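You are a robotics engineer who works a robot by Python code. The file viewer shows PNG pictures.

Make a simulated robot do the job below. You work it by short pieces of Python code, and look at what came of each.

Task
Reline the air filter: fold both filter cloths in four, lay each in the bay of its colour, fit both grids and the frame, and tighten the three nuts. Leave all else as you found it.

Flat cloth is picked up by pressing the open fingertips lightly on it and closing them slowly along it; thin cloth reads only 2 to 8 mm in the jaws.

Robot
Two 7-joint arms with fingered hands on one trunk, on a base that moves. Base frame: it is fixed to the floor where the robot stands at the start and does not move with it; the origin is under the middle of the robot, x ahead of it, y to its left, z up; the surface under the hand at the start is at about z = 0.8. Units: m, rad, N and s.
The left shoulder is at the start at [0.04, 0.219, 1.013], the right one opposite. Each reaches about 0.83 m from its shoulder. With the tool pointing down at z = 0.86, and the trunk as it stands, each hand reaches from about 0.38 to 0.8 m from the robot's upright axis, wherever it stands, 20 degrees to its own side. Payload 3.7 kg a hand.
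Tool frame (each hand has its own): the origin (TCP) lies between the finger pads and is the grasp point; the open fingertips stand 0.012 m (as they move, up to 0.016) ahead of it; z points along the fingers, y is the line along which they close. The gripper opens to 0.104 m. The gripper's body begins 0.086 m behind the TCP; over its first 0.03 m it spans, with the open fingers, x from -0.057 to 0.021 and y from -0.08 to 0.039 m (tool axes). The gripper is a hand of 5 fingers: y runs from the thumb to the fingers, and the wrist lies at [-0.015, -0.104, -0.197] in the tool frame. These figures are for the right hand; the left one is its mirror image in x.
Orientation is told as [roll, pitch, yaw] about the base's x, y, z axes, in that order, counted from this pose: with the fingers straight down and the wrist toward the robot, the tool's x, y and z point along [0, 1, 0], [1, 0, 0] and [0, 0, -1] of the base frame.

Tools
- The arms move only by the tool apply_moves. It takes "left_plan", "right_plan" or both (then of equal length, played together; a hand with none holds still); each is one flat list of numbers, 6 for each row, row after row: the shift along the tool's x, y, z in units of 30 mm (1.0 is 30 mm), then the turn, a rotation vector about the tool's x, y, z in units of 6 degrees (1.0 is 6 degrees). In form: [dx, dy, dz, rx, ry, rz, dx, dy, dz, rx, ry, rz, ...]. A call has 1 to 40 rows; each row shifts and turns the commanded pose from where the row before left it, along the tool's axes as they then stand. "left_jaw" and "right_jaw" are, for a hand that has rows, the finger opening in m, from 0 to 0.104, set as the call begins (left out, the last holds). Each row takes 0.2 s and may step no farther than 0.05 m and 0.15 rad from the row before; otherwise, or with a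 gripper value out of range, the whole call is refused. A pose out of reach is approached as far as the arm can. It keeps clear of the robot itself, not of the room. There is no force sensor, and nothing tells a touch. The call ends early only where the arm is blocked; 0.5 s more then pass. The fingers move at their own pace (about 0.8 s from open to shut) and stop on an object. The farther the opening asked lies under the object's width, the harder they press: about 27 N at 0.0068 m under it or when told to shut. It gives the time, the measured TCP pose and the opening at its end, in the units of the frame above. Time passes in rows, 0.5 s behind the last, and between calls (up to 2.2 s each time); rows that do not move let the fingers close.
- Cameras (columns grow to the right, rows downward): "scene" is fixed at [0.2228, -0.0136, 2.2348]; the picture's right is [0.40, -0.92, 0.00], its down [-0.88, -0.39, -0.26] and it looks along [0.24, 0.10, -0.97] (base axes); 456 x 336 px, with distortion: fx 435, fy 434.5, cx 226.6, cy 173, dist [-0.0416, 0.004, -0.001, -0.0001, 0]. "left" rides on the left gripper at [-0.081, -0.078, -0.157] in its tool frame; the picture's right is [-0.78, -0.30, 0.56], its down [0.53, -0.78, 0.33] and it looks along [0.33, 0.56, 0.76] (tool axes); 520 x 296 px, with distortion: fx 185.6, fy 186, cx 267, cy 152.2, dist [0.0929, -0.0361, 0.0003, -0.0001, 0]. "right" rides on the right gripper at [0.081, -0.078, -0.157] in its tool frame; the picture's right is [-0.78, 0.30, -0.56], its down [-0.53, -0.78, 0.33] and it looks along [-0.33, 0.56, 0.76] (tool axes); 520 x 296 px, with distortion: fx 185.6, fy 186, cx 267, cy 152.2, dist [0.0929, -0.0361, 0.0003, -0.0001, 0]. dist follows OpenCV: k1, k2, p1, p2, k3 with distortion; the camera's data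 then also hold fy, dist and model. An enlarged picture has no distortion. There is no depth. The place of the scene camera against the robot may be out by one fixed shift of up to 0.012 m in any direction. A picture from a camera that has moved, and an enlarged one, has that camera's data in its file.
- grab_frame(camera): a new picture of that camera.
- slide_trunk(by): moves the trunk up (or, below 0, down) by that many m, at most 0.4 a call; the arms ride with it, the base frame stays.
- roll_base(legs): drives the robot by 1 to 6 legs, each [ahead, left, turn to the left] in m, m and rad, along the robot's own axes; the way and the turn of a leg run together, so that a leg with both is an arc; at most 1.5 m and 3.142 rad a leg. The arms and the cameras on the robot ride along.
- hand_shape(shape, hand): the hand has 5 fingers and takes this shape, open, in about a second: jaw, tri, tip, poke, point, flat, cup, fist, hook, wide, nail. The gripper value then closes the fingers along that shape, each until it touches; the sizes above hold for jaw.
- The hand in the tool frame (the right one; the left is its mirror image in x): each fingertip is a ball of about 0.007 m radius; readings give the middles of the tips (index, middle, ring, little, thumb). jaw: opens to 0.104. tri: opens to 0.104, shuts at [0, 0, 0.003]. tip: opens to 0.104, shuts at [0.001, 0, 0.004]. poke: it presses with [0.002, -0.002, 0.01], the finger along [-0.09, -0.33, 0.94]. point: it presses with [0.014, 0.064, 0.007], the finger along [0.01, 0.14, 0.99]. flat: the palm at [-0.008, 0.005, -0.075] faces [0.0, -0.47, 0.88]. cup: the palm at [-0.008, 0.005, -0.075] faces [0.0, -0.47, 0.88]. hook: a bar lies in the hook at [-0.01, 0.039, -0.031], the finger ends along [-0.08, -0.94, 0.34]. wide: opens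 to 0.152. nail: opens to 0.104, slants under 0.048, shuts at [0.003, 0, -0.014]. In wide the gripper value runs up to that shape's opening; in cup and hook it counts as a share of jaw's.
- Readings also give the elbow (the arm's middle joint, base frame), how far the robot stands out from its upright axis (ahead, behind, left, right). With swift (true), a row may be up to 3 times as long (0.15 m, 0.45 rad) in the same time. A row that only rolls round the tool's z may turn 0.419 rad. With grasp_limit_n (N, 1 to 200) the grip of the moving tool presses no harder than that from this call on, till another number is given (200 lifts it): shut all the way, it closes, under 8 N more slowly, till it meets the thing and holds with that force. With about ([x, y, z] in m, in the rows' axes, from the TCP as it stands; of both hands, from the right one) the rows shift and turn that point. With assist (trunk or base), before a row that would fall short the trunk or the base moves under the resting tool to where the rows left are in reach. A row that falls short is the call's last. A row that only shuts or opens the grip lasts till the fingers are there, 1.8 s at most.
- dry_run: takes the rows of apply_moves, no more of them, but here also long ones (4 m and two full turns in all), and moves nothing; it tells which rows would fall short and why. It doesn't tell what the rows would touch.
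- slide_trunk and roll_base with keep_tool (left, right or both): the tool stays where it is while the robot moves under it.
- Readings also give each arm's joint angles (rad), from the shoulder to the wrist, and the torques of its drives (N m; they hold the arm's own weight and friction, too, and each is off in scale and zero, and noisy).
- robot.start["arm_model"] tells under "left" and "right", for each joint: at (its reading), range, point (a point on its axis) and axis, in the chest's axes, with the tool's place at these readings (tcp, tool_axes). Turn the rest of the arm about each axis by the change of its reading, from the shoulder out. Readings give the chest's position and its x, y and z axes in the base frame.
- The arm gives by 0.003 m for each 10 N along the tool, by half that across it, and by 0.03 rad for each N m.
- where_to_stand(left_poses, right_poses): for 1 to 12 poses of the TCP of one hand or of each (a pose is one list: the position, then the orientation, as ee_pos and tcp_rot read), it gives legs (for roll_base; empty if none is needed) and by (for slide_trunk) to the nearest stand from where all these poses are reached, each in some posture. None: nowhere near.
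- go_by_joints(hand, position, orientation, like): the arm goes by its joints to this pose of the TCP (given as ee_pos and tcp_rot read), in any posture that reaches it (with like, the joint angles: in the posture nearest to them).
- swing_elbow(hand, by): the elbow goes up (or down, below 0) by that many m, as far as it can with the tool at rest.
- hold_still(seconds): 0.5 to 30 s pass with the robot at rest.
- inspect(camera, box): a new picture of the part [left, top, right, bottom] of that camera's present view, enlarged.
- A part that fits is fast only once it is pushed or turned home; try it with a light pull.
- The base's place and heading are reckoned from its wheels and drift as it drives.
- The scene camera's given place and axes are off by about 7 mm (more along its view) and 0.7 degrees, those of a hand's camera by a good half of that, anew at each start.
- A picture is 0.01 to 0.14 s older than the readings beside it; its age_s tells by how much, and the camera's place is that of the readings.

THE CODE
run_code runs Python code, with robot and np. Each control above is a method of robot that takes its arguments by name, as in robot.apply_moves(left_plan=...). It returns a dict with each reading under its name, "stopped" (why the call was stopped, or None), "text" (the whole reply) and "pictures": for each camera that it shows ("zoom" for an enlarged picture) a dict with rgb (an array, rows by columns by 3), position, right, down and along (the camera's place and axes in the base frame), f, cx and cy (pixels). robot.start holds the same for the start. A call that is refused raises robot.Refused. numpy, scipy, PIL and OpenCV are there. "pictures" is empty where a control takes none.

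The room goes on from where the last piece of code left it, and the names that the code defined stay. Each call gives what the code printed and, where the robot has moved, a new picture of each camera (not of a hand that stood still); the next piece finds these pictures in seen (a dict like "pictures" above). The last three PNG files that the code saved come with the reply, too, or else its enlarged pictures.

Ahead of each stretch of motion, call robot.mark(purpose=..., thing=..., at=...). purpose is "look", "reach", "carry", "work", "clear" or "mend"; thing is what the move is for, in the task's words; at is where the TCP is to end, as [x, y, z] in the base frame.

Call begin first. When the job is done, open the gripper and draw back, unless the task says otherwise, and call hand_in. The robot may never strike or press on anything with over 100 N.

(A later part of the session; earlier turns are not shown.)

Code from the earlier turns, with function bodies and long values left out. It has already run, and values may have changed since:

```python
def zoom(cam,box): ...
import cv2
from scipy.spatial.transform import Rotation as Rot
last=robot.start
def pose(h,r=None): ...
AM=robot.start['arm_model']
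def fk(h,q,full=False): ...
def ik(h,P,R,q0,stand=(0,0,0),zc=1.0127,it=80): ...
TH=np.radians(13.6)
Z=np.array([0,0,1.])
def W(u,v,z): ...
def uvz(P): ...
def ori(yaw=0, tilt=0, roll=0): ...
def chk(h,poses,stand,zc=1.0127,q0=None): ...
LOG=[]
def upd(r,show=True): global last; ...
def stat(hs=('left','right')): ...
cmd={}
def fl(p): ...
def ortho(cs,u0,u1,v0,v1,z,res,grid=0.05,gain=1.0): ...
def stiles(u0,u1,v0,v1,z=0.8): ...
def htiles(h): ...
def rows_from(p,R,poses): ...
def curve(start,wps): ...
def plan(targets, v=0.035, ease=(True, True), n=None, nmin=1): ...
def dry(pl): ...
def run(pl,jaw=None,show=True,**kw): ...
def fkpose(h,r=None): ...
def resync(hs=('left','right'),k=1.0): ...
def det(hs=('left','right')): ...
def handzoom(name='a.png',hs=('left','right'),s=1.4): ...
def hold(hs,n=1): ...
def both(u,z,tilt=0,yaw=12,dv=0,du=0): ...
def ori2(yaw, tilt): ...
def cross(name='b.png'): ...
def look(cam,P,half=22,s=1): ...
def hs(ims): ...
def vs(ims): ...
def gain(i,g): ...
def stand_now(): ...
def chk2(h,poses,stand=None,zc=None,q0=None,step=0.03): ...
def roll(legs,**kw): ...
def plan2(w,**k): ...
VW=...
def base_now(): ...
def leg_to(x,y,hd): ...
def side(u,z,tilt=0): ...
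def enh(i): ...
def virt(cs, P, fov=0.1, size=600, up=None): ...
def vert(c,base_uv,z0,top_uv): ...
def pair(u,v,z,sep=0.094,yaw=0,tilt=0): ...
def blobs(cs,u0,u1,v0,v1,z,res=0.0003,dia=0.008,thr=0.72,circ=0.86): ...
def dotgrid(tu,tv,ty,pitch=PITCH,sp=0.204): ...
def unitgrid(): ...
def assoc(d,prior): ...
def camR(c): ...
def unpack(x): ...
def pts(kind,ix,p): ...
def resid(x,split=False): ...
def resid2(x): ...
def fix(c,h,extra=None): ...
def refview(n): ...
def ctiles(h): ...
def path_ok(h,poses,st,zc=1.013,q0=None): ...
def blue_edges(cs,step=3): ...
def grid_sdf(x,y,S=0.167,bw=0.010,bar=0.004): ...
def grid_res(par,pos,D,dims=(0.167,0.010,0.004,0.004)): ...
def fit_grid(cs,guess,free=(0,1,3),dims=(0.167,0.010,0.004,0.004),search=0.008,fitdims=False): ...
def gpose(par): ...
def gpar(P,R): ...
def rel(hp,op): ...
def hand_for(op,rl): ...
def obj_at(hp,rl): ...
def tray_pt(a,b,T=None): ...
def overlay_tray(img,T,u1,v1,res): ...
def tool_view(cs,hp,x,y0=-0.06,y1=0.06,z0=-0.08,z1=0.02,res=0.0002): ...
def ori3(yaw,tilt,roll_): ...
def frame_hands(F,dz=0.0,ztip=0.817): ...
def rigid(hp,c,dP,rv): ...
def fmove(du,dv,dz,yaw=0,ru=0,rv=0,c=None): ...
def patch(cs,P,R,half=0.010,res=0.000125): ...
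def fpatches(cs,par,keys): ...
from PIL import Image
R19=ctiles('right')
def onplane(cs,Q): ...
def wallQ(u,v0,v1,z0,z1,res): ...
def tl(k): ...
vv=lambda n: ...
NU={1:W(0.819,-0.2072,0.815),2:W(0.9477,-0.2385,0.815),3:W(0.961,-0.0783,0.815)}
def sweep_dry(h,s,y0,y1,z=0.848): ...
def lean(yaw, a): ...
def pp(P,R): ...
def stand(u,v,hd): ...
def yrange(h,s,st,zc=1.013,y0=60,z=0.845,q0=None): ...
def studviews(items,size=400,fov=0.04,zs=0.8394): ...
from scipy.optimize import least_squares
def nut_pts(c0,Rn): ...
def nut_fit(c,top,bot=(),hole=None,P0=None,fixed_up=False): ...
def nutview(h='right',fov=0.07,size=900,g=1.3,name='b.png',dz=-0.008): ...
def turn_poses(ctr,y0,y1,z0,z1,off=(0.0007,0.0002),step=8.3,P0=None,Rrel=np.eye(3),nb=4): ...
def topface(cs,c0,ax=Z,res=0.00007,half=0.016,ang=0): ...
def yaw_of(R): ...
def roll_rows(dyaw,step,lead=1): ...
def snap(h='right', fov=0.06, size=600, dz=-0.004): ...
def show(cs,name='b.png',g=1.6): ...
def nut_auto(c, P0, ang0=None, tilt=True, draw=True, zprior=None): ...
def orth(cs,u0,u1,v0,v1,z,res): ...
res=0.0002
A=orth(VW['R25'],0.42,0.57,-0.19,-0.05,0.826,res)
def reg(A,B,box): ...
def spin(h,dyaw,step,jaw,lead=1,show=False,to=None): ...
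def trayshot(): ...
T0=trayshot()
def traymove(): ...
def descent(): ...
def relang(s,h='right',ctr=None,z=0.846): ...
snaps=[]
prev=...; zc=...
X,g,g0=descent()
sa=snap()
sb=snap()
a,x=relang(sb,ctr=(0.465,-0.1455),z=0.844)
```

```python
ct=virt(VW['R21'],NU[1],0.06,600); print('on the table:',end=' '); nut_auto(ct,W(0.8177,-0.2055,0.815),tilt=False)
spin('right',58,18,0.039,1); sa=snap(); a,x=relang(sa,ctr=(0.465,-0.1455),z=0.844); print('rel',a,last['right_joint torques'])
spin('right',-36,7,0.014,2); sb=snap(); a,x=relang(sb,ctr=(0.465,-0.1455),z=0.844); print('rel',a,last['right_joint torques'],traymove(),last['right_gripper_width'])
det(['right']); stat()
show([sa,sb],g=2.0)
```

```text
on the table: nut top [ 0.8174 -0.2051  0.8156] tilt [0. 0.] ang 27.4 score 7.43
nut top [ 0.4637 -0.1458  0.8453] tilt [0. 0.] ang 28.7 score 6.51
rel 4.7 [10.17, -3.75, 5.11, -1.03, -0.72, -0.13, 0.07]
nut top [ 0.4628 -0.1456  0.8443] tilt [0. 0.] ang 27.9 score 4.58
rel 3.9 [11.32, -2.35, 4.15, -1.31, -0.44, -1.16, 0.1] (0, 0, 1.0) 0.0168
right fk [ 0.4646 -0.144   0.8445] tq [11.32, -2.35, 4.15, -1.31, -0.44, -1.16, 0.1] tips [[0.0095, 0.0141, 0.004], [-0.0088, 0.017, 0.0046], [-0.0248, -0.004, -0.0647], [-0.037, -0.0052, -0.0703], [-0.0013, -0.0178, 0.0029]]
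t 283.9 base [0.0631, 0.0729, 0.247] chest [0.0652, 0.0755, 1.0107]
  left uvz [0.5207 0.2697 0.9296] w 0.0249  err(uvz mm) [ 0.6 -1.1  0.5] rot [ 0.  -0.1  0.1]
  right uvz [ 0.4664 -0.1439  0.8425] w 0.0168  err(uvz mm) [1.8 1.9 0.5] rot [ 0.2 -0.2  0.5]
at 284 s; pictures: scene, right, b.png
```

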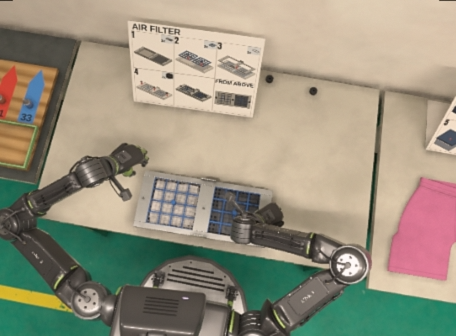

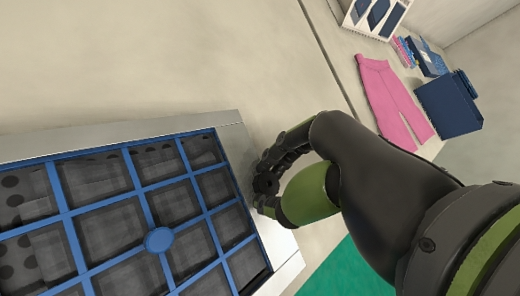

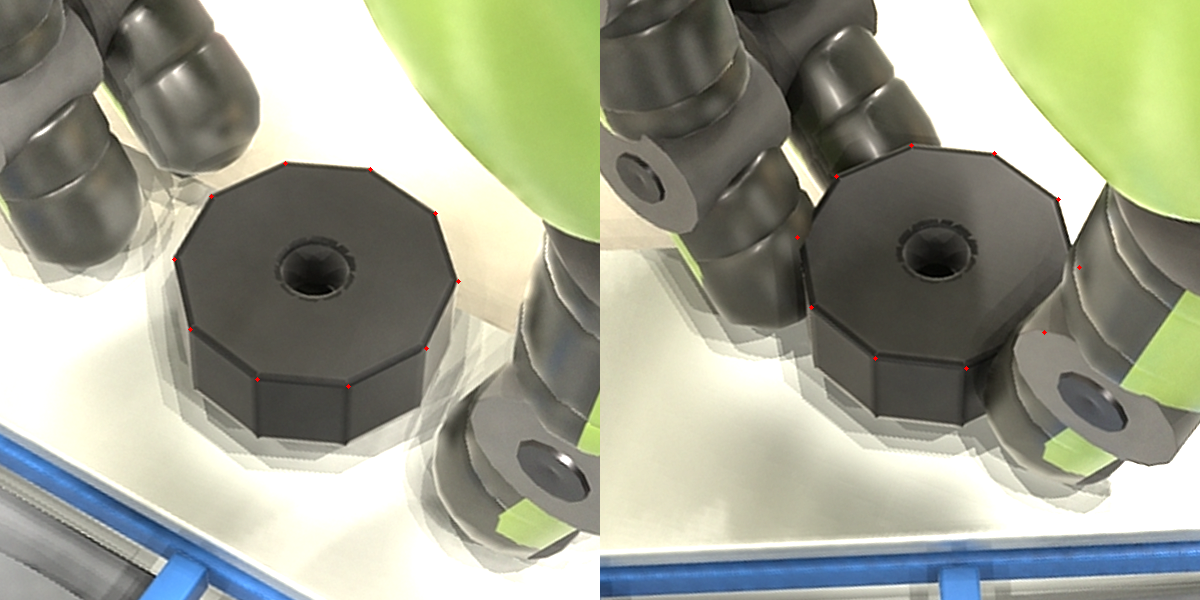

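```python
def rerr(h):
    p,R=pose(h); return np.degrees(Rot.from_matrix(R@cmd[h][1].T).as_rotvec()).round(1)
snaps=[]; pa=27.9
for k in range(3):
    spin('right',-14,7,None,0); sb=snap(size=450); a,x=relang(sb,ctr=(0.4645,-0.1455),z=0.8445); snaps.append(sb)
    na=np.degrees(x[5])%36; moved=(pa-na+9)%36-9; pa=na
    print('  yaw',round(yaw_of(cmd['right'][1])),'moved',round(moved,1),'rel',a,rerr('right'),last['right_joint torques'],traymove(),[last['right_fingertips'][i] for i in (0,1,4)])
    if moved<4: break
show(snaps,g=2.0)
```

```text
nut top [ 0.464  -0.151   0.8394] tilt [0. 0.] ang 19.0 score 2.05
  yaw -62 moved 8.9 rel 9.0 [ 0.1 -0.3  0.8] [11.95, -1.82, 4.13, -0.89, 0.28, -1.49, 0.19] (0, 0, 1.0) [[0.0107, 0.0132, 0.0046], [-0.0088, 0.017, 0.0046], [-0.0044, -0.0182, 0.0037]]
nut top [ 0.465  -0.1452  0.8447] tilt [0. 0.] ang 20.6 score 1.42
  yaw -76 moved -1.6 rel 24.6 [-0.1 -0.4  0.6] [12.15, -1.55, 4.8, 0.15, 0.85, -1.27, -0.04] (0, 1, 0.98) [[0.0074, 0.009, 0.0028], [-0.0086, 0.0156, 0.0046], [0.0101, -0.0094, 0.0003]]
at 286 s; pictures: scene, right, b.png
```

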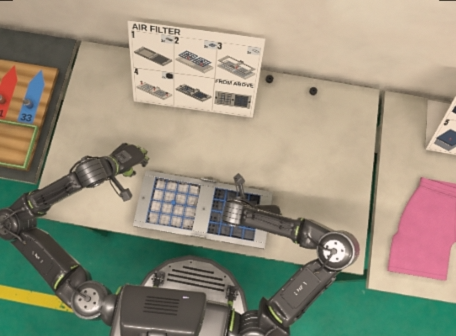

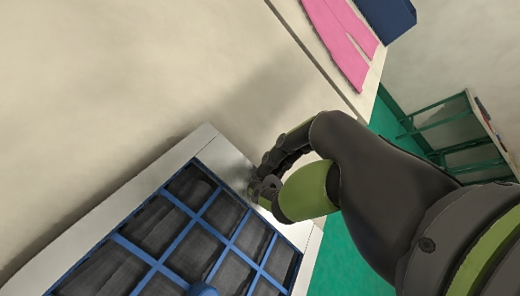

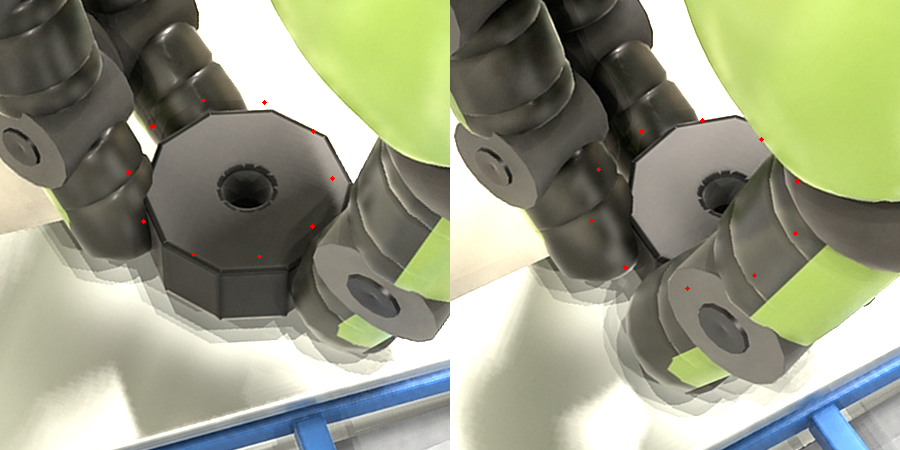

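```python
stat(['right'])
nut_fit(snaps[0],[(220,270),(285,268),(164,243),(146,195),(160,145),(208,112),(272,111),(327,137),(349,185)],[(221,318),(286,314),(167,290)],(248,188),W(0.464,-0.145,0.8445),fixed_up=True)
run(hold(['right'],1),jaw={'right':0.041})
sa=snap(size=800); a,x=relang(sa,ctr=(0.4645,-0.1455),z=0.8445); print('rel',a,rerr('right'),last['right_joint torques'],traymove())
VW['R28']=ctiles('right')
show([sa],g=2.0)
X=orth(VW['R28'],0.42,0.57,-0.19,-0.05,0.826,res); Image.fromarray(np.clip(np.hstack([A,X])*1.6,0,255).astype(np.uint8)).save('a.png')
```

```text
t 285.7 base [0.0632, 0.0729, 0.247] chest [0.0668, 0.0758, 1.0115]
  right uvz [ 0.4676 -0.146   0.844 ] w 0.0165  err(uvz mm) [ 3.  -0.2  2. ] rot [-0.1 -0.4  0.6]
nut top [ 0.4632 -0.1453  0.8433] tilt about u,v [-0.  0.] ang 24.8 rms 1.8
t 287.4 base [0.0631, 0.0729, 0.247] chest [0.0663, 0.076, 1.0101]
  left uvz [0.522  0.271  0.9296] w 0.0249  err(uvz mm) [1.8 0.2 0.5] rot [-0.1 -0.1  0.1]
  right uvz [ 0.465  -0.1442  0.8414] w 0.0414  err(uvz mm) [ 0.4  1.6 -0.6] rot [-0.3 -0.2  0. ]
nut top [ 0.4603 -0.1447  0.8457] tilt [0. 0.] ang 19.6 score 7.65
rel 23.6 [-0.3 -0.2  0. ] [13.08, -1.61, 4.92, -1.0, -0.24, -0.72, 0.09] (0, 1, 0.98)
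at 287 s; pictures: scene, right, b.png, a.png
```

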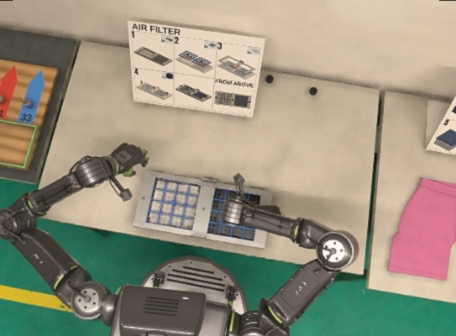

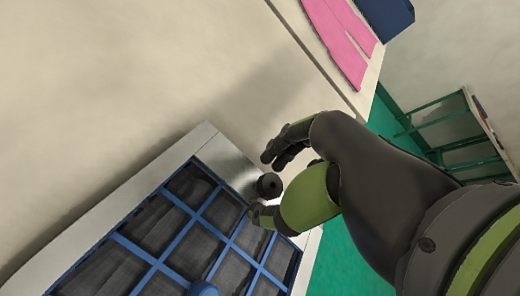

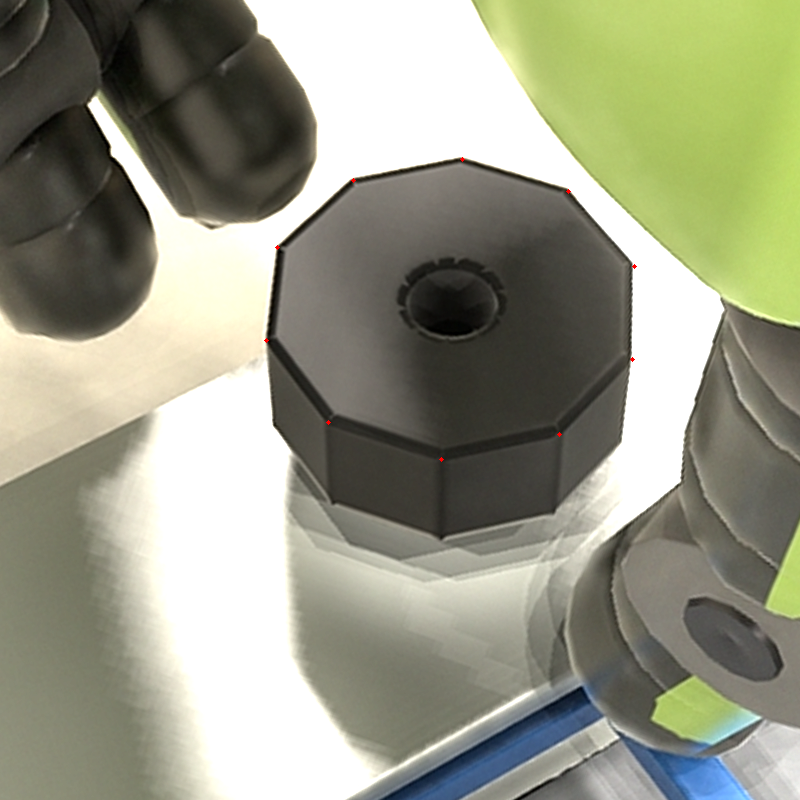

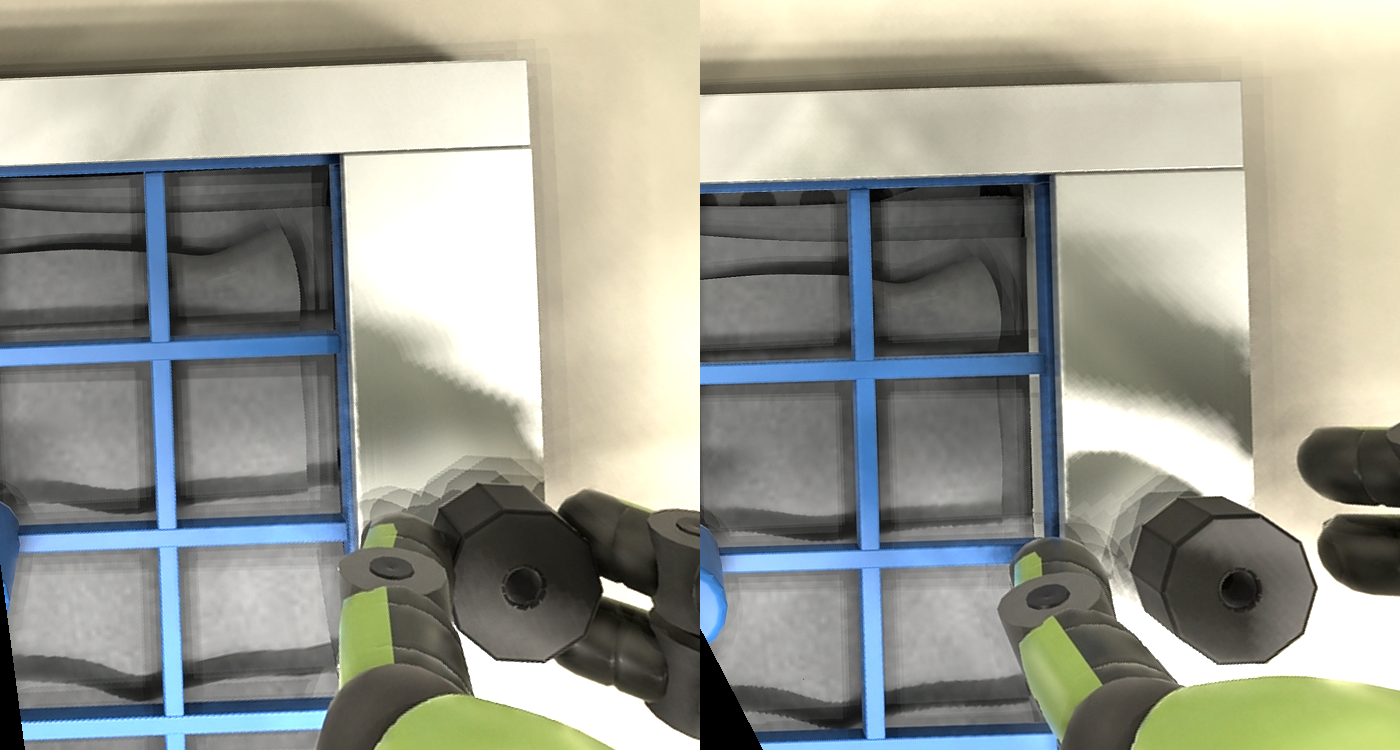

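```python
r2=0.0001
O1=orth(VW['R20'],0.44,0.565,-0.175,-0.11,0.828,r2); O2=orth(VW['R28'],0.44,0.565,-0.175,-0.11,0.828,r2)
Image.fromarray(np.clip(np.hstack([O1,O2])*1.3,0,255).astype(np.uint8)).save('a.png')
print(uvz(np.asarray(VW['R20'][0]['position'])),uvz(np.asarray(VW['R28'][0]['position'])))
cb=virt(sa['tiles'],W(*x[:3]),0.014,700); Image.fromarray(np.clip((cb['rgb']/255.)**0.6*255*2.0,0,255).astype(np.uint8)).save('b.png')
```

```text
[ 0.49211269 -0.13237055  1.07455328] [ 0.5234158  -0.04534874  0.9967488 ]
at 287 s; pictures: a.png, b.png
```

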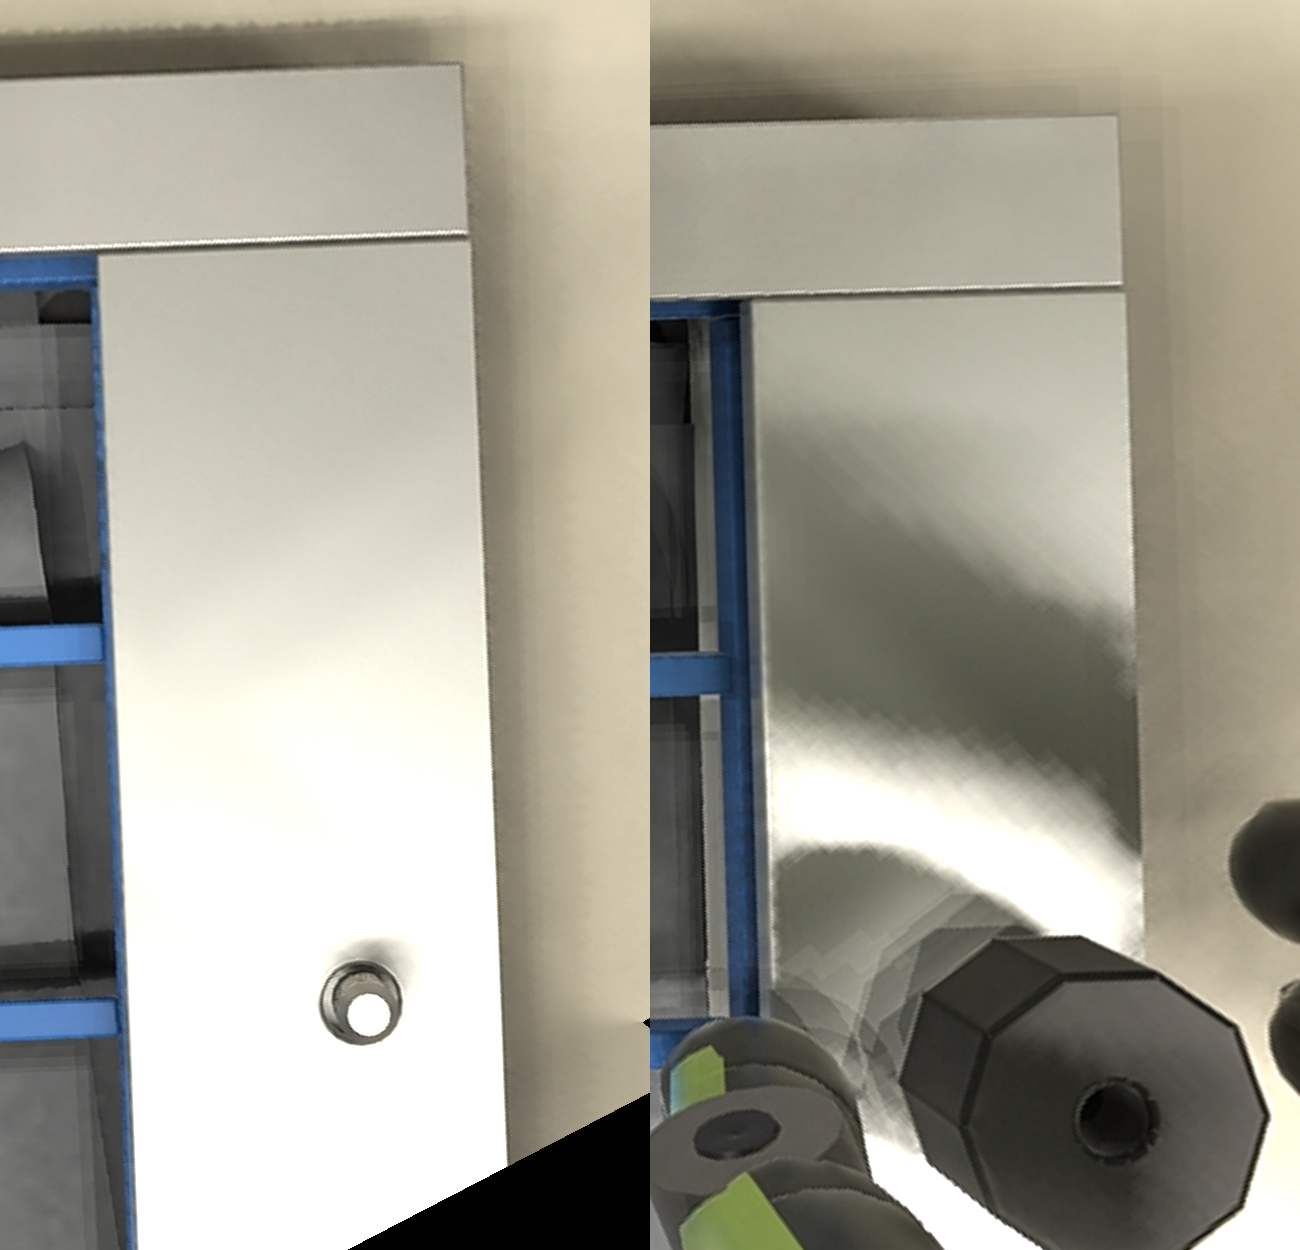

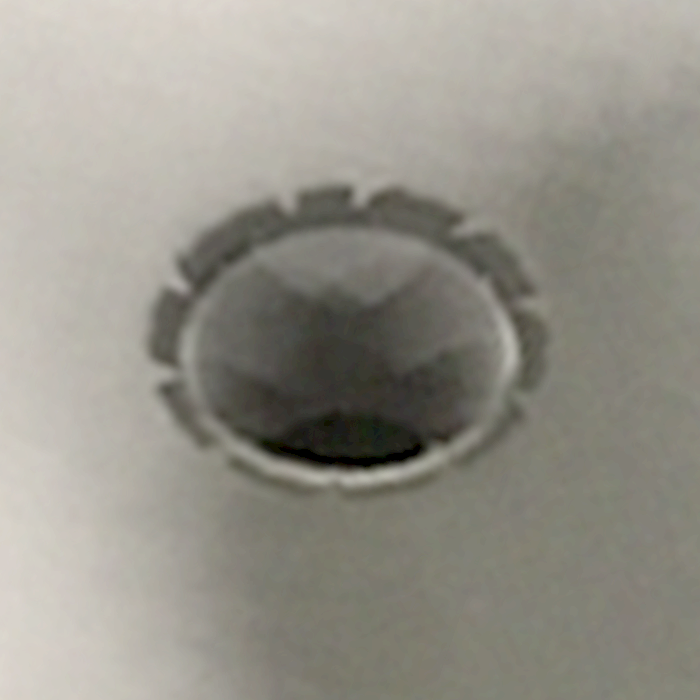

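```python
cs_=[]
for cs,k in ((R19,2),(R19,3),(VW['R20'],3),(tl('L18'),2),(tl('L18'),3),(VW['R21'],3)):
    c=virt(cs,NU[k]-0.007*Z,0.04,480); cs_.append(c)
    d=uvz(np.asarray(c['position'])-NU[k]); print(k,d.round(3),'elev',np.degrees(np.arctan2(d[2],np.hypot(d[0],d[1]))).round(1))
gm=lambda im:np.clip((im/255.)**0.6*255*1.25,0,255).astype(np.uint8)
Image.fromarray(np.vstack([np.hstack([gm(c['rgb']) for c in cs_[:3]]),np.hstack([gm(c['rgb']) for c in cs_[3:]])])).save('a.png')
```

```text
2 [-0.497  0.106  0.259] elev 27.0
3 [-0.51  -0.054  0.259] elev 26.8
3 [-0.469 -0.054  0.26 ] elev 28.8
2 [-0.29   0.224  0.197] elev 28.2
3 [-0.303  0.064  0.197] elev 32.4
3 [-0.227 -0.05   0.188] elev 39.0
at 287 s; pictures: a.png
```

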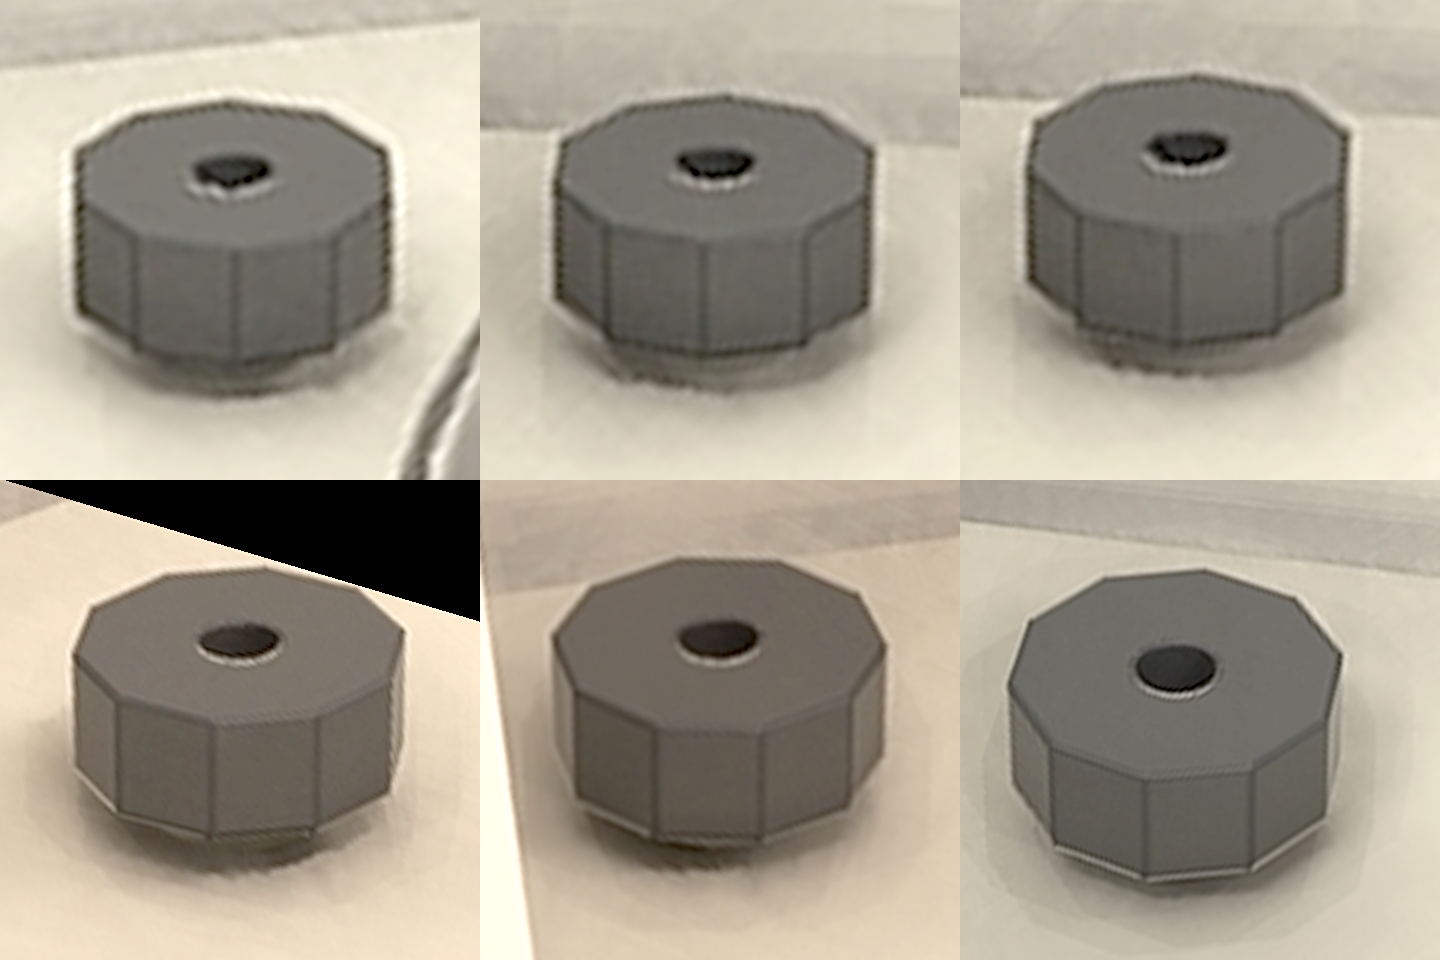

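```python
import os,glob
print(os.getcwd(),len(glob.glob('*.png')),sorted(glob.glob('*.png'))[-8:])
def jac(h,r):
    q=np.array(r[h+'_joint angles']); p,R,pts,axs=fk(h,q,True)
    A_=np.array(r['chest axes']).T
    J=np.vstack([A_@np.cross(axs,p-pts).T,A_@axs.T]); return J
sig=np.array([0.4,0.4,0.3,0.25,0.15,0.2,0.05])
def wrench(h,r1,r0):
    J=jac(h,r1); d=np.array(r1[h+'_joint torques'])-np.array(r0[h+'_joint torques'])
    pr=np.diag(1/np.array([20,20,20,0.15,0.15,1.0]))
    M=np.vstack([J.T/sig[:,None],pr]); w=np.linalg.lstsq(M,np.r_[d/sig,np.zeros(6)],rcond=None)[0]
    sd=np.sqrt(np.diag(np.linalg.inv(M.T@M)))
    return uvz(w[:3]).round(1),round(w[5],2),sd.round(2)
for r in LOG[-10:]:
    if 'right_joint torques' in r: print(r['t'],round(np.degrees(r['right_tcp_rot'][2]-TH),1),r['right_gripper_width'],r['right_joint torques'])
print(wrench('right',LOG[-2],LOG[-1]))
```

```text
/workdir/runs/start0 3 ['a.png', 'b.png', 'c.png']
260.9 -78.0 0.0197 [13.58, -2.26, 5.55, -2.42, -0.74, -0.42, 0.14]
265.6 -185.8 0.0402 [15.09, -2.2, 6.41, -0.88, 0.69, -0.54, 0.07]
273.3 -95.6 0.0193 [13.29, -1.84, 5.06, -1.42, 0.12, -0.53, 0.06]
275.8 -15.5 0.0402 [10.35, -4.55, 5.51, -1.47, -0.67, -0.3, 0.1]
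279.1 -69.4 0.0188 [12.41, -1.32, 4.44, -0.99, 0.07, -1.17, 0.15]
281.2 -11.7 0.0381 [10.17, -3.75, 5.11, -1.03, -0.72, -0.13, 0.07]
283.9 -47.5 0.0168 [11.32, -2.35, 4.15, -1.31, -0.44, -1.16, 0.1]
284.8 -61.2 0.0166 [11.95, -1.82, 4.13, -0.89, 0.28, -1.49, 0.19]
285.7 -75.4 0.0165 [12.15, -1.55, 4.8, 0.15, 0.85, -1.27, -0.04]
287.4 -76.0 0.0414 [13.08, -1.61, 4.92, -1.0, -0.24, -0.72, 0.09]
(array([-5. , -0.4,  1.2]), np.float64(-0.09), array([0.75, 0.86, 0.97, 0.14, 0.12, 0.09]))
at 287 s; pictures: none, as the robot has not moved
```

```python
def link_frames(h,q):
    M=AM[h]; at=np.array(M['at']); pt=np.array(M['point']); ax=np.array(M['axis'])
    R=np.eye(3); t=np.zeros(3); out=[]
    for i in range(7):
        p=R@pt[i]+t; a=R@ax[i]; Ri=Rot.from_rotvec(a*(q[i]-at[i])).as_matrix()
        R=Ri@R; t=Ri@(t-p)+p; out.append((p,a,R.copy()))
    return out
def regress(h,q):
    F=link_frames(h,q); Y=np.zeros((7,21))
    for j in range(7):
        for k in range(j,7):
            Y[j,3*k:3*k+3]=np.cross(Z,F[j][1])@F[k][2]
    return Y
print(AM['right'].keys())
def dataset(h):
    D=[]; pq=None; sg=np.zeros(7)
    for r in LOG:
        if h+'_joint torques' not in r: continue
        q=np.array(r[h+'_joint angles'])
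        if pq is not None:
            d=q-pq; sg=np.where(np.abs(d)>0.01,np.sign(d),sg)
            if np.abs(d).max()<0.003 and D and abs(r[h+'_gripper_width']-D[-1][4])<0.003: continue
        pq=q; D.append((r['t'],q,np.array(r[h+'_joint torques']),sg.copy(),r[h+'_gripper_width']))
    return D
def gfit(h,excl=lambda d:False):
    D=[d for d in dataset(h) if not excl(d)]
    Ys=np.array([regress(h,d[1]) for d in D]); T=np.array([d[2] for d in D]); S=np.array([d[3] for d in D])
    def model(x,Ys,S): return (Ys@x[:21])*(1+x[21:28])+x[28:35]+S*x[35:42]
    sg=np.array([0.5,0.5,0.35,0.3,0.2,0.25,0.06])
    f=lambda x:np.r_[((model(x,Ys,S)-T)/sg).ravel(),x[:21]*0.01,x[21:28]/0.08]
    s=least_squares(f,np.zeros(42),loss='soft_l1'); x=s.x; e=model(x,Ys,S)-T
    print(h,len(D),'mad',(np.median(np.abs(e),0)*1.48).round(2),'scale',x[21:28].round(2),'fric',x[35:].round(2))
    return x,np.median(np.abs(e),0)*1.48
GM={}
GM['right']=gfit('right',lambda d:d[0]>203 and d[4]<0.03); GM['left']=gfit('left')
def ext(h,r=None,sg=None):
    r=r or last; x,s=GM[h]; q=np.array(r[h+'_joint angles'])
    if sg is None:
        sg=[d for d in dataset(h) if d[0]<=r['t']][-1][3]
    d=(np.array(r[h+'_joint torques'])-((regress(h,q)@x[:21])*(1+x[21:28])+x[28:35]+sg*x[35:42]))/(1+x[21:28])
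    J=jac(h,r); pr=np.diag(1/np.array([20,20,20,0.1,0.1,1.0]))
    M=np.vstack([J.T/s[:,None],pr]); w=np.linalg.lstsq(M,np.r_[d/s,np.zeros(6)],rcond=None)[0]
    sd=np.sqrt(np.diag(np.linalg.inv(M.T@M)))
    return 'F %s Mz %.2f (+-%.2f)'%(uvz(w[:3]).round(1),w[5],sd[5])
for r in LOG:
    if r.get('t',0)>194 and 'right_joint torques' in r: print(r['t'],round(np.degrees(r['right_tcp_rot'][2]-TH)),r['right_gripper_width'],ext('right',r))
```

```text
dict_keys(['at', 'range', 'point', 'axis', 'slides', 'tcp', 'tool_axes'])
right 89 mad [0.56 0.52 0.34 0.34 0.07 0.16 0.06] scale [ 0.07  0.02 -0.01 -0.06 -0.08  0.04  0.  ] fric [ 0.09 -0.05  0.07 -0.04  0.01 -0.01  0.  ]
left 88 mad [0.58 0.56 0.44 0.41 0.17 0.14 0.07] scale [ 0.13 -0.04  0.03 -0.04 -0.01 -0.04  0.02] fric [ 0.01 -0.1  -0.03  0.04  0.04 -0.03  0.01]
195.5 8 0.0438 F [-0.  -0.   0.3] Mz -0.05 (+-0.09)
197.0 8 0.0211 F [0.1 0.2 0.2] Mz -0.00 (+-0.09)
202.1 165 0.0219 F [ 0.1 -0.2  1.7] Mz -0.03 (+-0.09)
203.5 165 0.0219 F [-0.2 -0.1 -0.1] Mz 0.03 (+-0.09)
204.4 165 0.0227 F [ 0.1  0.7 -3.3] Mz 0.05 (+-0.09)
208.5 30 0.0194 F [0.3 0.2 1.1] Mz 0.05 (+-0.09)
211.1 -24 0.0194 F [1.  3.4 3.2] Mz -0.13 (+-0.09)
213.8 -96 0.0201 F [2.7 1.7 1. ] Mz 0.00 (+-0.08)
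218.4 156 0.0396 F [ 0.1 -0.5 -0.3] Mz -0.04 (+-0.08)
225.3 -96 0.0192 F [3.  1.  0.7] Mz 0.00 (+-0.08)
226.2 -96 0.0201 F [2.2 1.3 7. ] Mz 0.04 (+-0.08)
230.1 156 0.039 F [-0.2  0.3 -1.1] Mz -0.03 (+-0.09)
236.8 -78 0.0195 F [ 1.8 -1.3  1.7] Mz -0.07 (+-0.08)
241.4 -186 0.0393 F [-0.6  0.2 -0.2] Mz -0.04 (+-0.08)
249.1 -96 0.0195 F [ 2.1  0.8 -1.1] Mz 0.09 (+-0.08)
253.8 156 0.0403 F [0.2 0.6 0.9] Mz 0.08 (+-0.09)
260.9 -78 0.0197 F [2.6 1.9 1.4] Mz -0.04 (+-0.08)
265.6 -186 0.0402 F [0.2 0.1 1.5] Mz -0.00 (+-0.08)
273.3 -96 0.0193 F [-0.8  1.9  0.8] Mz -0.07 (+-0.08)
275.8 -16 0.0402 F [-0.6  0.5  2. ] Mz -0.09 (+-0.09)
279.1 -69 0.0188 F [-1.8 -1.2  1.6] Mz -0.19 (+-0.08)
281.2 -12 0.0381 F [-0.2  0.2  0.8] Mz -0.01 (+-0.09)
283.9 -48 0.0168 F [ 0.1 -2.2  0.3] Mz -0.10 (+-0.09)
284.8 -61 0.0166 F [-3.2 -2.   2.2] Mz -0.33 (+-0.08)
285.7 -75 0.0165 F [-6.  -0.1  2.8] Mz -0.12 (+-0.08)
287.4 -76 0.0414 F [-0.2  0.3  0.9] Mz -0.02 (+-0.08)
at 287 s; pictures: none, as the robot has not moved
```

```python
L29=ctiles('left'); VW['L29']=L29
sv,im2=studviews([(L29,'M'),(L29,'L')],400); Image.fromarray(im2).save('a.png')
resync(['left'],0.6)
PLs=W(0.481,0.049,0.839)
y0=yaw_of(cmd['right'][1]); print(y0)
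pl=plan({'left':[(W(0.505,0.13,0.905),ori(-55)),(PLs+0.025*Z,ori(-70)),(PLs+0.004*Z,ori(-70))]},v=0.035)
n=len(pl['left']); print(n)
y1=52.6  # nut corners at 19.6 deg: same seat in the fingers as before
Pn=W(0.4597,-0.1462,0.8420); Pr=cmd['right'][0]
n=max(n,17); pl=plan({'left':[(W(0.505,0.13,0.905),ori(-55)),(PLs+0.025*Z,ori(-70)),(PLs+0.004*Z,ori(-70))]},n=n)
w=np.ones(n); w[0]=.45; w[-1]=.45; s=np.cumsum(w)/w.sum()
pl['right']=[(Pr+(Pn-Pr)*min(1,(i+1)/2),ori(y0+(y1-y0)*t)) for i,t in enumerate(s)]
r=dry(pl)
if 'every row is in reach' in r['text']:
    robot.mark(purpose='reach',thing='frame (to steady it)',at=[float(x) for x in PLs])
    run(pl,jaw={'left':0.004}); print(ext('left'))
    sa=snap(); a,x=relang(sa,ctr=(0.46,-0.146),z=0.8445); P,R=pose('right'); print('rel',a,'in tool',(R.T@(W(*x[:3])-P)).round(4))
    show([sa])
```

```text
-75.99999999999999
12
every row is in reach
left fingertips at the last pose, as now bent (base frame): [[0.461, 0.141, 0.838], [0.475, 0.15, 0.838], [0.489, 0.158, 0.842], [0.503, 0.166, 0.854], [0.443, 0.176, 0.839]]
right fingertips at the last pose, as now bent (base frame): [[0.485, -0.004, 0.838], [0.501, -0.011, 0.838], [0.503, -0.049, 0.898], [0.513, -0.055, 0.905], [0.47, -0.059, 0.839]]
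t 291.3 base [0.0631, 0.0729, 0.247] chest [0.0657, 0.0731, 1.0117]
  left uvz [0.4813 0.0475 0.8427] w 0.0035  err(uvz mm) [ 0.3 -1.5 -0.3] rot [0.4 0.  0.2]
  right uvz [ 0.4617 -0.1461  0.8415] w 0.0414  err(uvz mm) [ 2.   0.1 -0.5] rot [ 0.3 -0.2  0.4]
F [-0.3  0.5  1.2] Mz 0.07 (+-0.10)
nut top [ 0.4595 -0.1466  0.8452] tilt [0. 0.] ang 19.9 score 6.44
rel 3.3 in tool [ 0.0014 -0.0017 -0.0037]
at 291 s; pictures: scene, right, left, a.png, b.png
```

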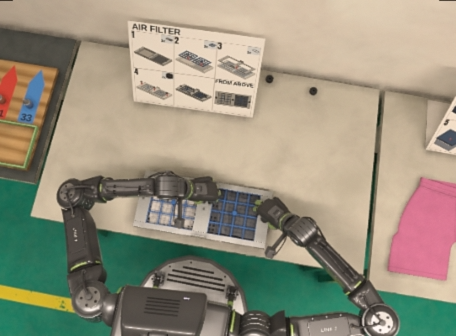

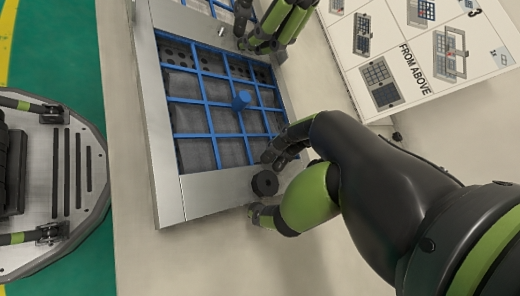

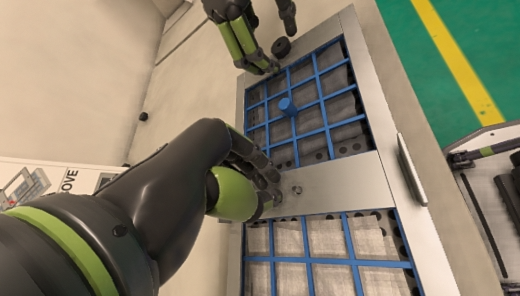

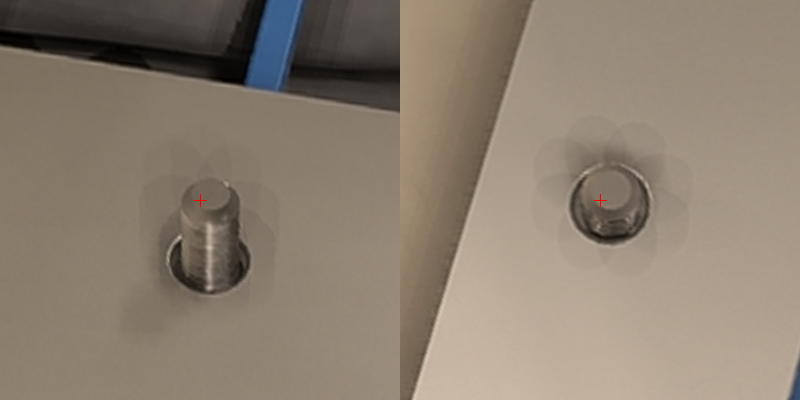

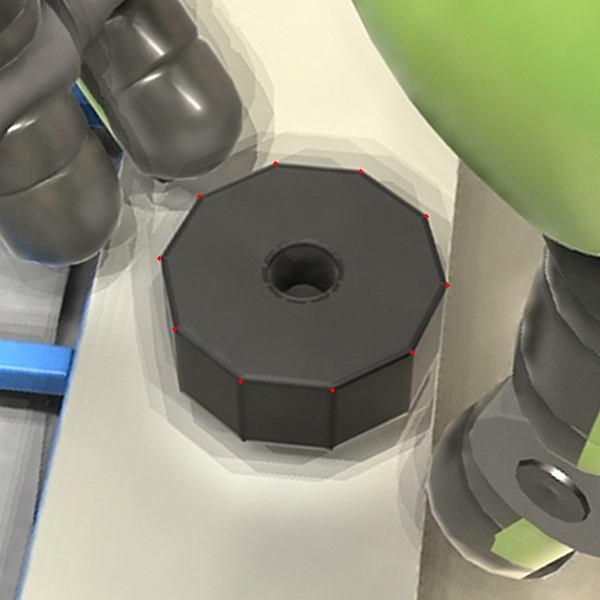

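```python
def lview(P,fov=0.06,size=600,h='left'):
    c0=robot.grab_frame(camera=h)['pictures'][h]; 
    d=P-np.asarray(c0['position']); x=d@np.asarray(c0['right'])/(d@np.asarray(c0['along'])); y=d@np.asarray(c0['down'])/(d@np.asarray(c0['along']))
    r2=x*x+y*y; k=1+0.0929*r2-0.0361*r2*r2; u=267+185.6*x*k; v=152.2+186*y*k
    cs=[]
    for dv in (0,-12,12):
        l=int(np.clip(u-43,0,520-87)); t=int(np.clip(v-24+dv,0,296-49)); cs.append(fix(zoom(h,[l,t,l+87,t+49]),h))
    c=virt(cs,P,fov,size); c['tiles']=cs; return c
lv0=lview(W(0.4595,-0.1462,0.838))
Pl,Rl=cmd['left']; Pr,Rr=cmd['right']
Pr2=Pr+Rr@np.array([0,-0.0011,-0.0014])
robot.mark(purpose='work',thing='first nut',at=[float(x) for x in Pr2])
run({'left':[(Pl-0.005*Z,Rl),(Pl-0.010*Z,Rl)],'right':[(Pr2,Rr)]*2},jaw={'right':0.015})
print('left',ext('left'))
snaps=[]; lvs=[lv0]
def step_turn(d,h='right',ctr=None,z=0.8445,jaw=None,lead=0):
    spin(h,d,7,jaw,lead); s=snap(h); a,x=relang(s,h,ctr=ctr,z=z)
    print('  yaw',round(yaw_of(cmd[h][1])),'rel',a,rerr(h),ext(h),[last[h+'_fingertips'][i] for i in (0,1,4)])
    return s,x
for d in (-14,-10):
    s,x=step_turn(d,ctr=(0.4595,-0.1462)); snaps.append(s); lvs.append(lview(W(0.4595,-0.1462,0.838)))
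show(snaps); show(lvs,'a.png',1.3)
```

```text
t 292.2 base [0.0631, 0.0729, 0.247] chest [0.0652, 0.0735, 1.0112]
  left uvz [0.4803 0.048  0.8402] w 0.0043  err(uvz mm) [-0.7 -1.   7.2] rot [ 0.3 -0.2  0.2]
  right uvz [ 0.4599 -0.1461  0.8437] w 0.0194  err(uvz mm) [0.9 0.9 0.3] rot [ 0.2 -0.3  0.3]
left F [  0.7  -2.2 -12.7] Mz 0.06 (+-0.10)
nut top [ 0.459  -0.1459  0.8449] tilt [0. 0.] ang 19.1 score 4.86
  yaw 39 rel 16.5 [0.4 0.1 0.5] F [-0.8 -1.9  0.7] Mz -0.07 (+-0.10) [[0.0104, 0.016, 0.0033], [-0.0076, 0.0172, 0.0041], [-0.0046, -0.0154, 0.0023]]
nut top [ 0.4595 -0.1454  0.8453] tilt [0. 0.] ang 19.1 score 5.21
  yaw 29 rel 26.5 [ 0.4 -0.3  0.5] F [-2.5  0.4 -1.3] Mz -0.11 (+-0.09) [[0.0104, 0.016, 0.0033], [-0.0077, 0.0148, 0.004], [-0.0031, -0.0176, 0.0034]]
at 294 s; pictures: scene, right, b.png, a.png
```

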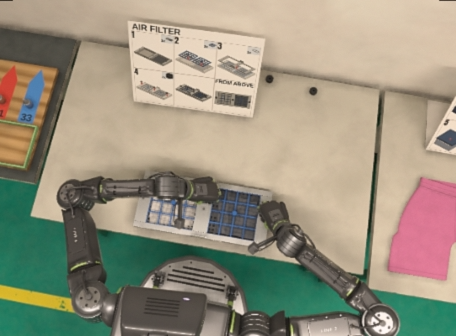

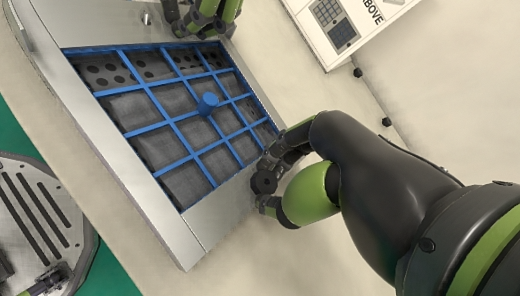

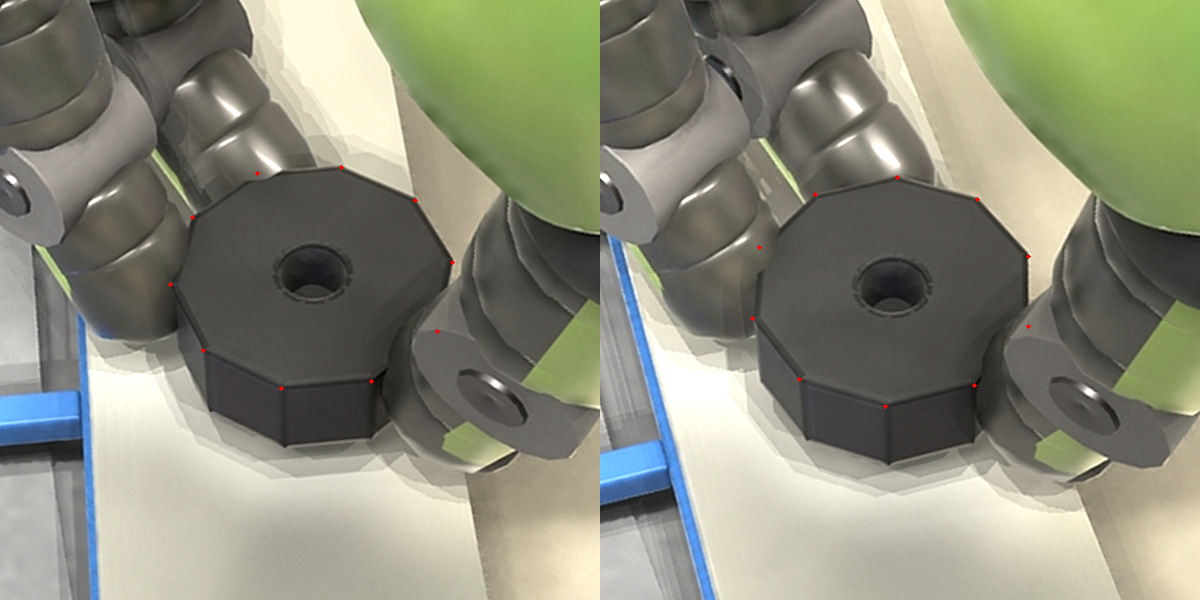

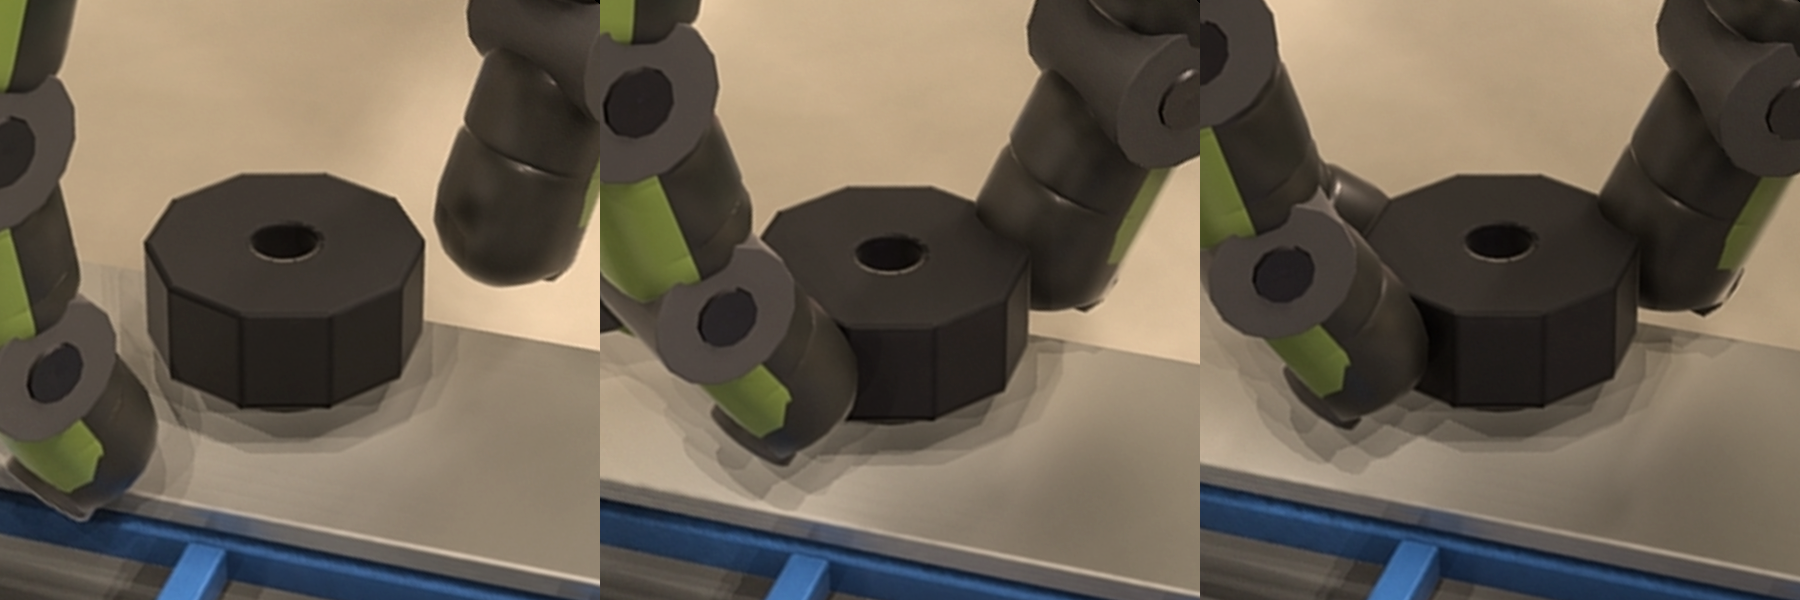

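```python
snaps=[]; lvs=[]
for i,d in enumerate((-12,-14,-14)):
    s,x=step_turn(d,ctr=(0.4595,-0.1458),jaw=0.008 if i==0 else None,lead=1 if i==0 else 0); snaps.append(s); lvs.append(lview(W(0.4595,-0.1462,0.838)))
    print('   w',last['right_gripper_width'],'left',ext('left'))
    if last['right_fingertips'][4][0]>0.006: break
show(snaps); show(lvs,'a.png',1.3)
```

```text
nut top [ 0.4595 -0.146   0.8451] tilt [0. 0.] ang 18.4 score 5.13
  yaw 17 rel 1.8 [ 0.2 -0.2  0.7] F [-0.9 -1.4  0.6] Mz -0.34 (+-0.09) [[0.0094, 0.0161, 0.0039], [-0.01, 0.0154, 0.0041], [-0.007, -0.0151, 0.0023]]
   w 0.0147 left F [ -2.    1.8 -12.8] Mz -0.04 (+-0.10)
nut top [ 0.4591 -0.147   0.8459] tilt [0. 0.] ang 15.8 score 4.64
  yaw 3 rel 13.2 [ 0.3 -0.3  1.2] F [-1.1 -4.7  2. ] Mz -0.62 (+-0.09) [[0.0094, 0.0153, 0.004], [-0.0084, 0.0159, 0.0034], [-0.0021, -0.016, 0.0019]]
   w 0.0148 left F [ -1.2   3.2 -13.4] Mz -0.06 (+-0.10)
nut top [ 0.4597 -0.1454  0.8454] tilt [0. 0.] ang 6.8 score 4.36
  yaw -11 rel 18.2 [ 0.1 -0.4  0.8] F [-0.2  3.7  0.7] Mz -0.34 (+-0.09) [[0.0101, 0.0175, 0.0047], [-0.0112, 0.0123, 0.0033], [0.0008, -0.0158, 0.0022]]
   w 0.0143 left F [ -0.4  -0.5 -13.8] Mz 0.00 (+-0.10)
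at 297 s; pictures: scene, right, b.png, a.png
```

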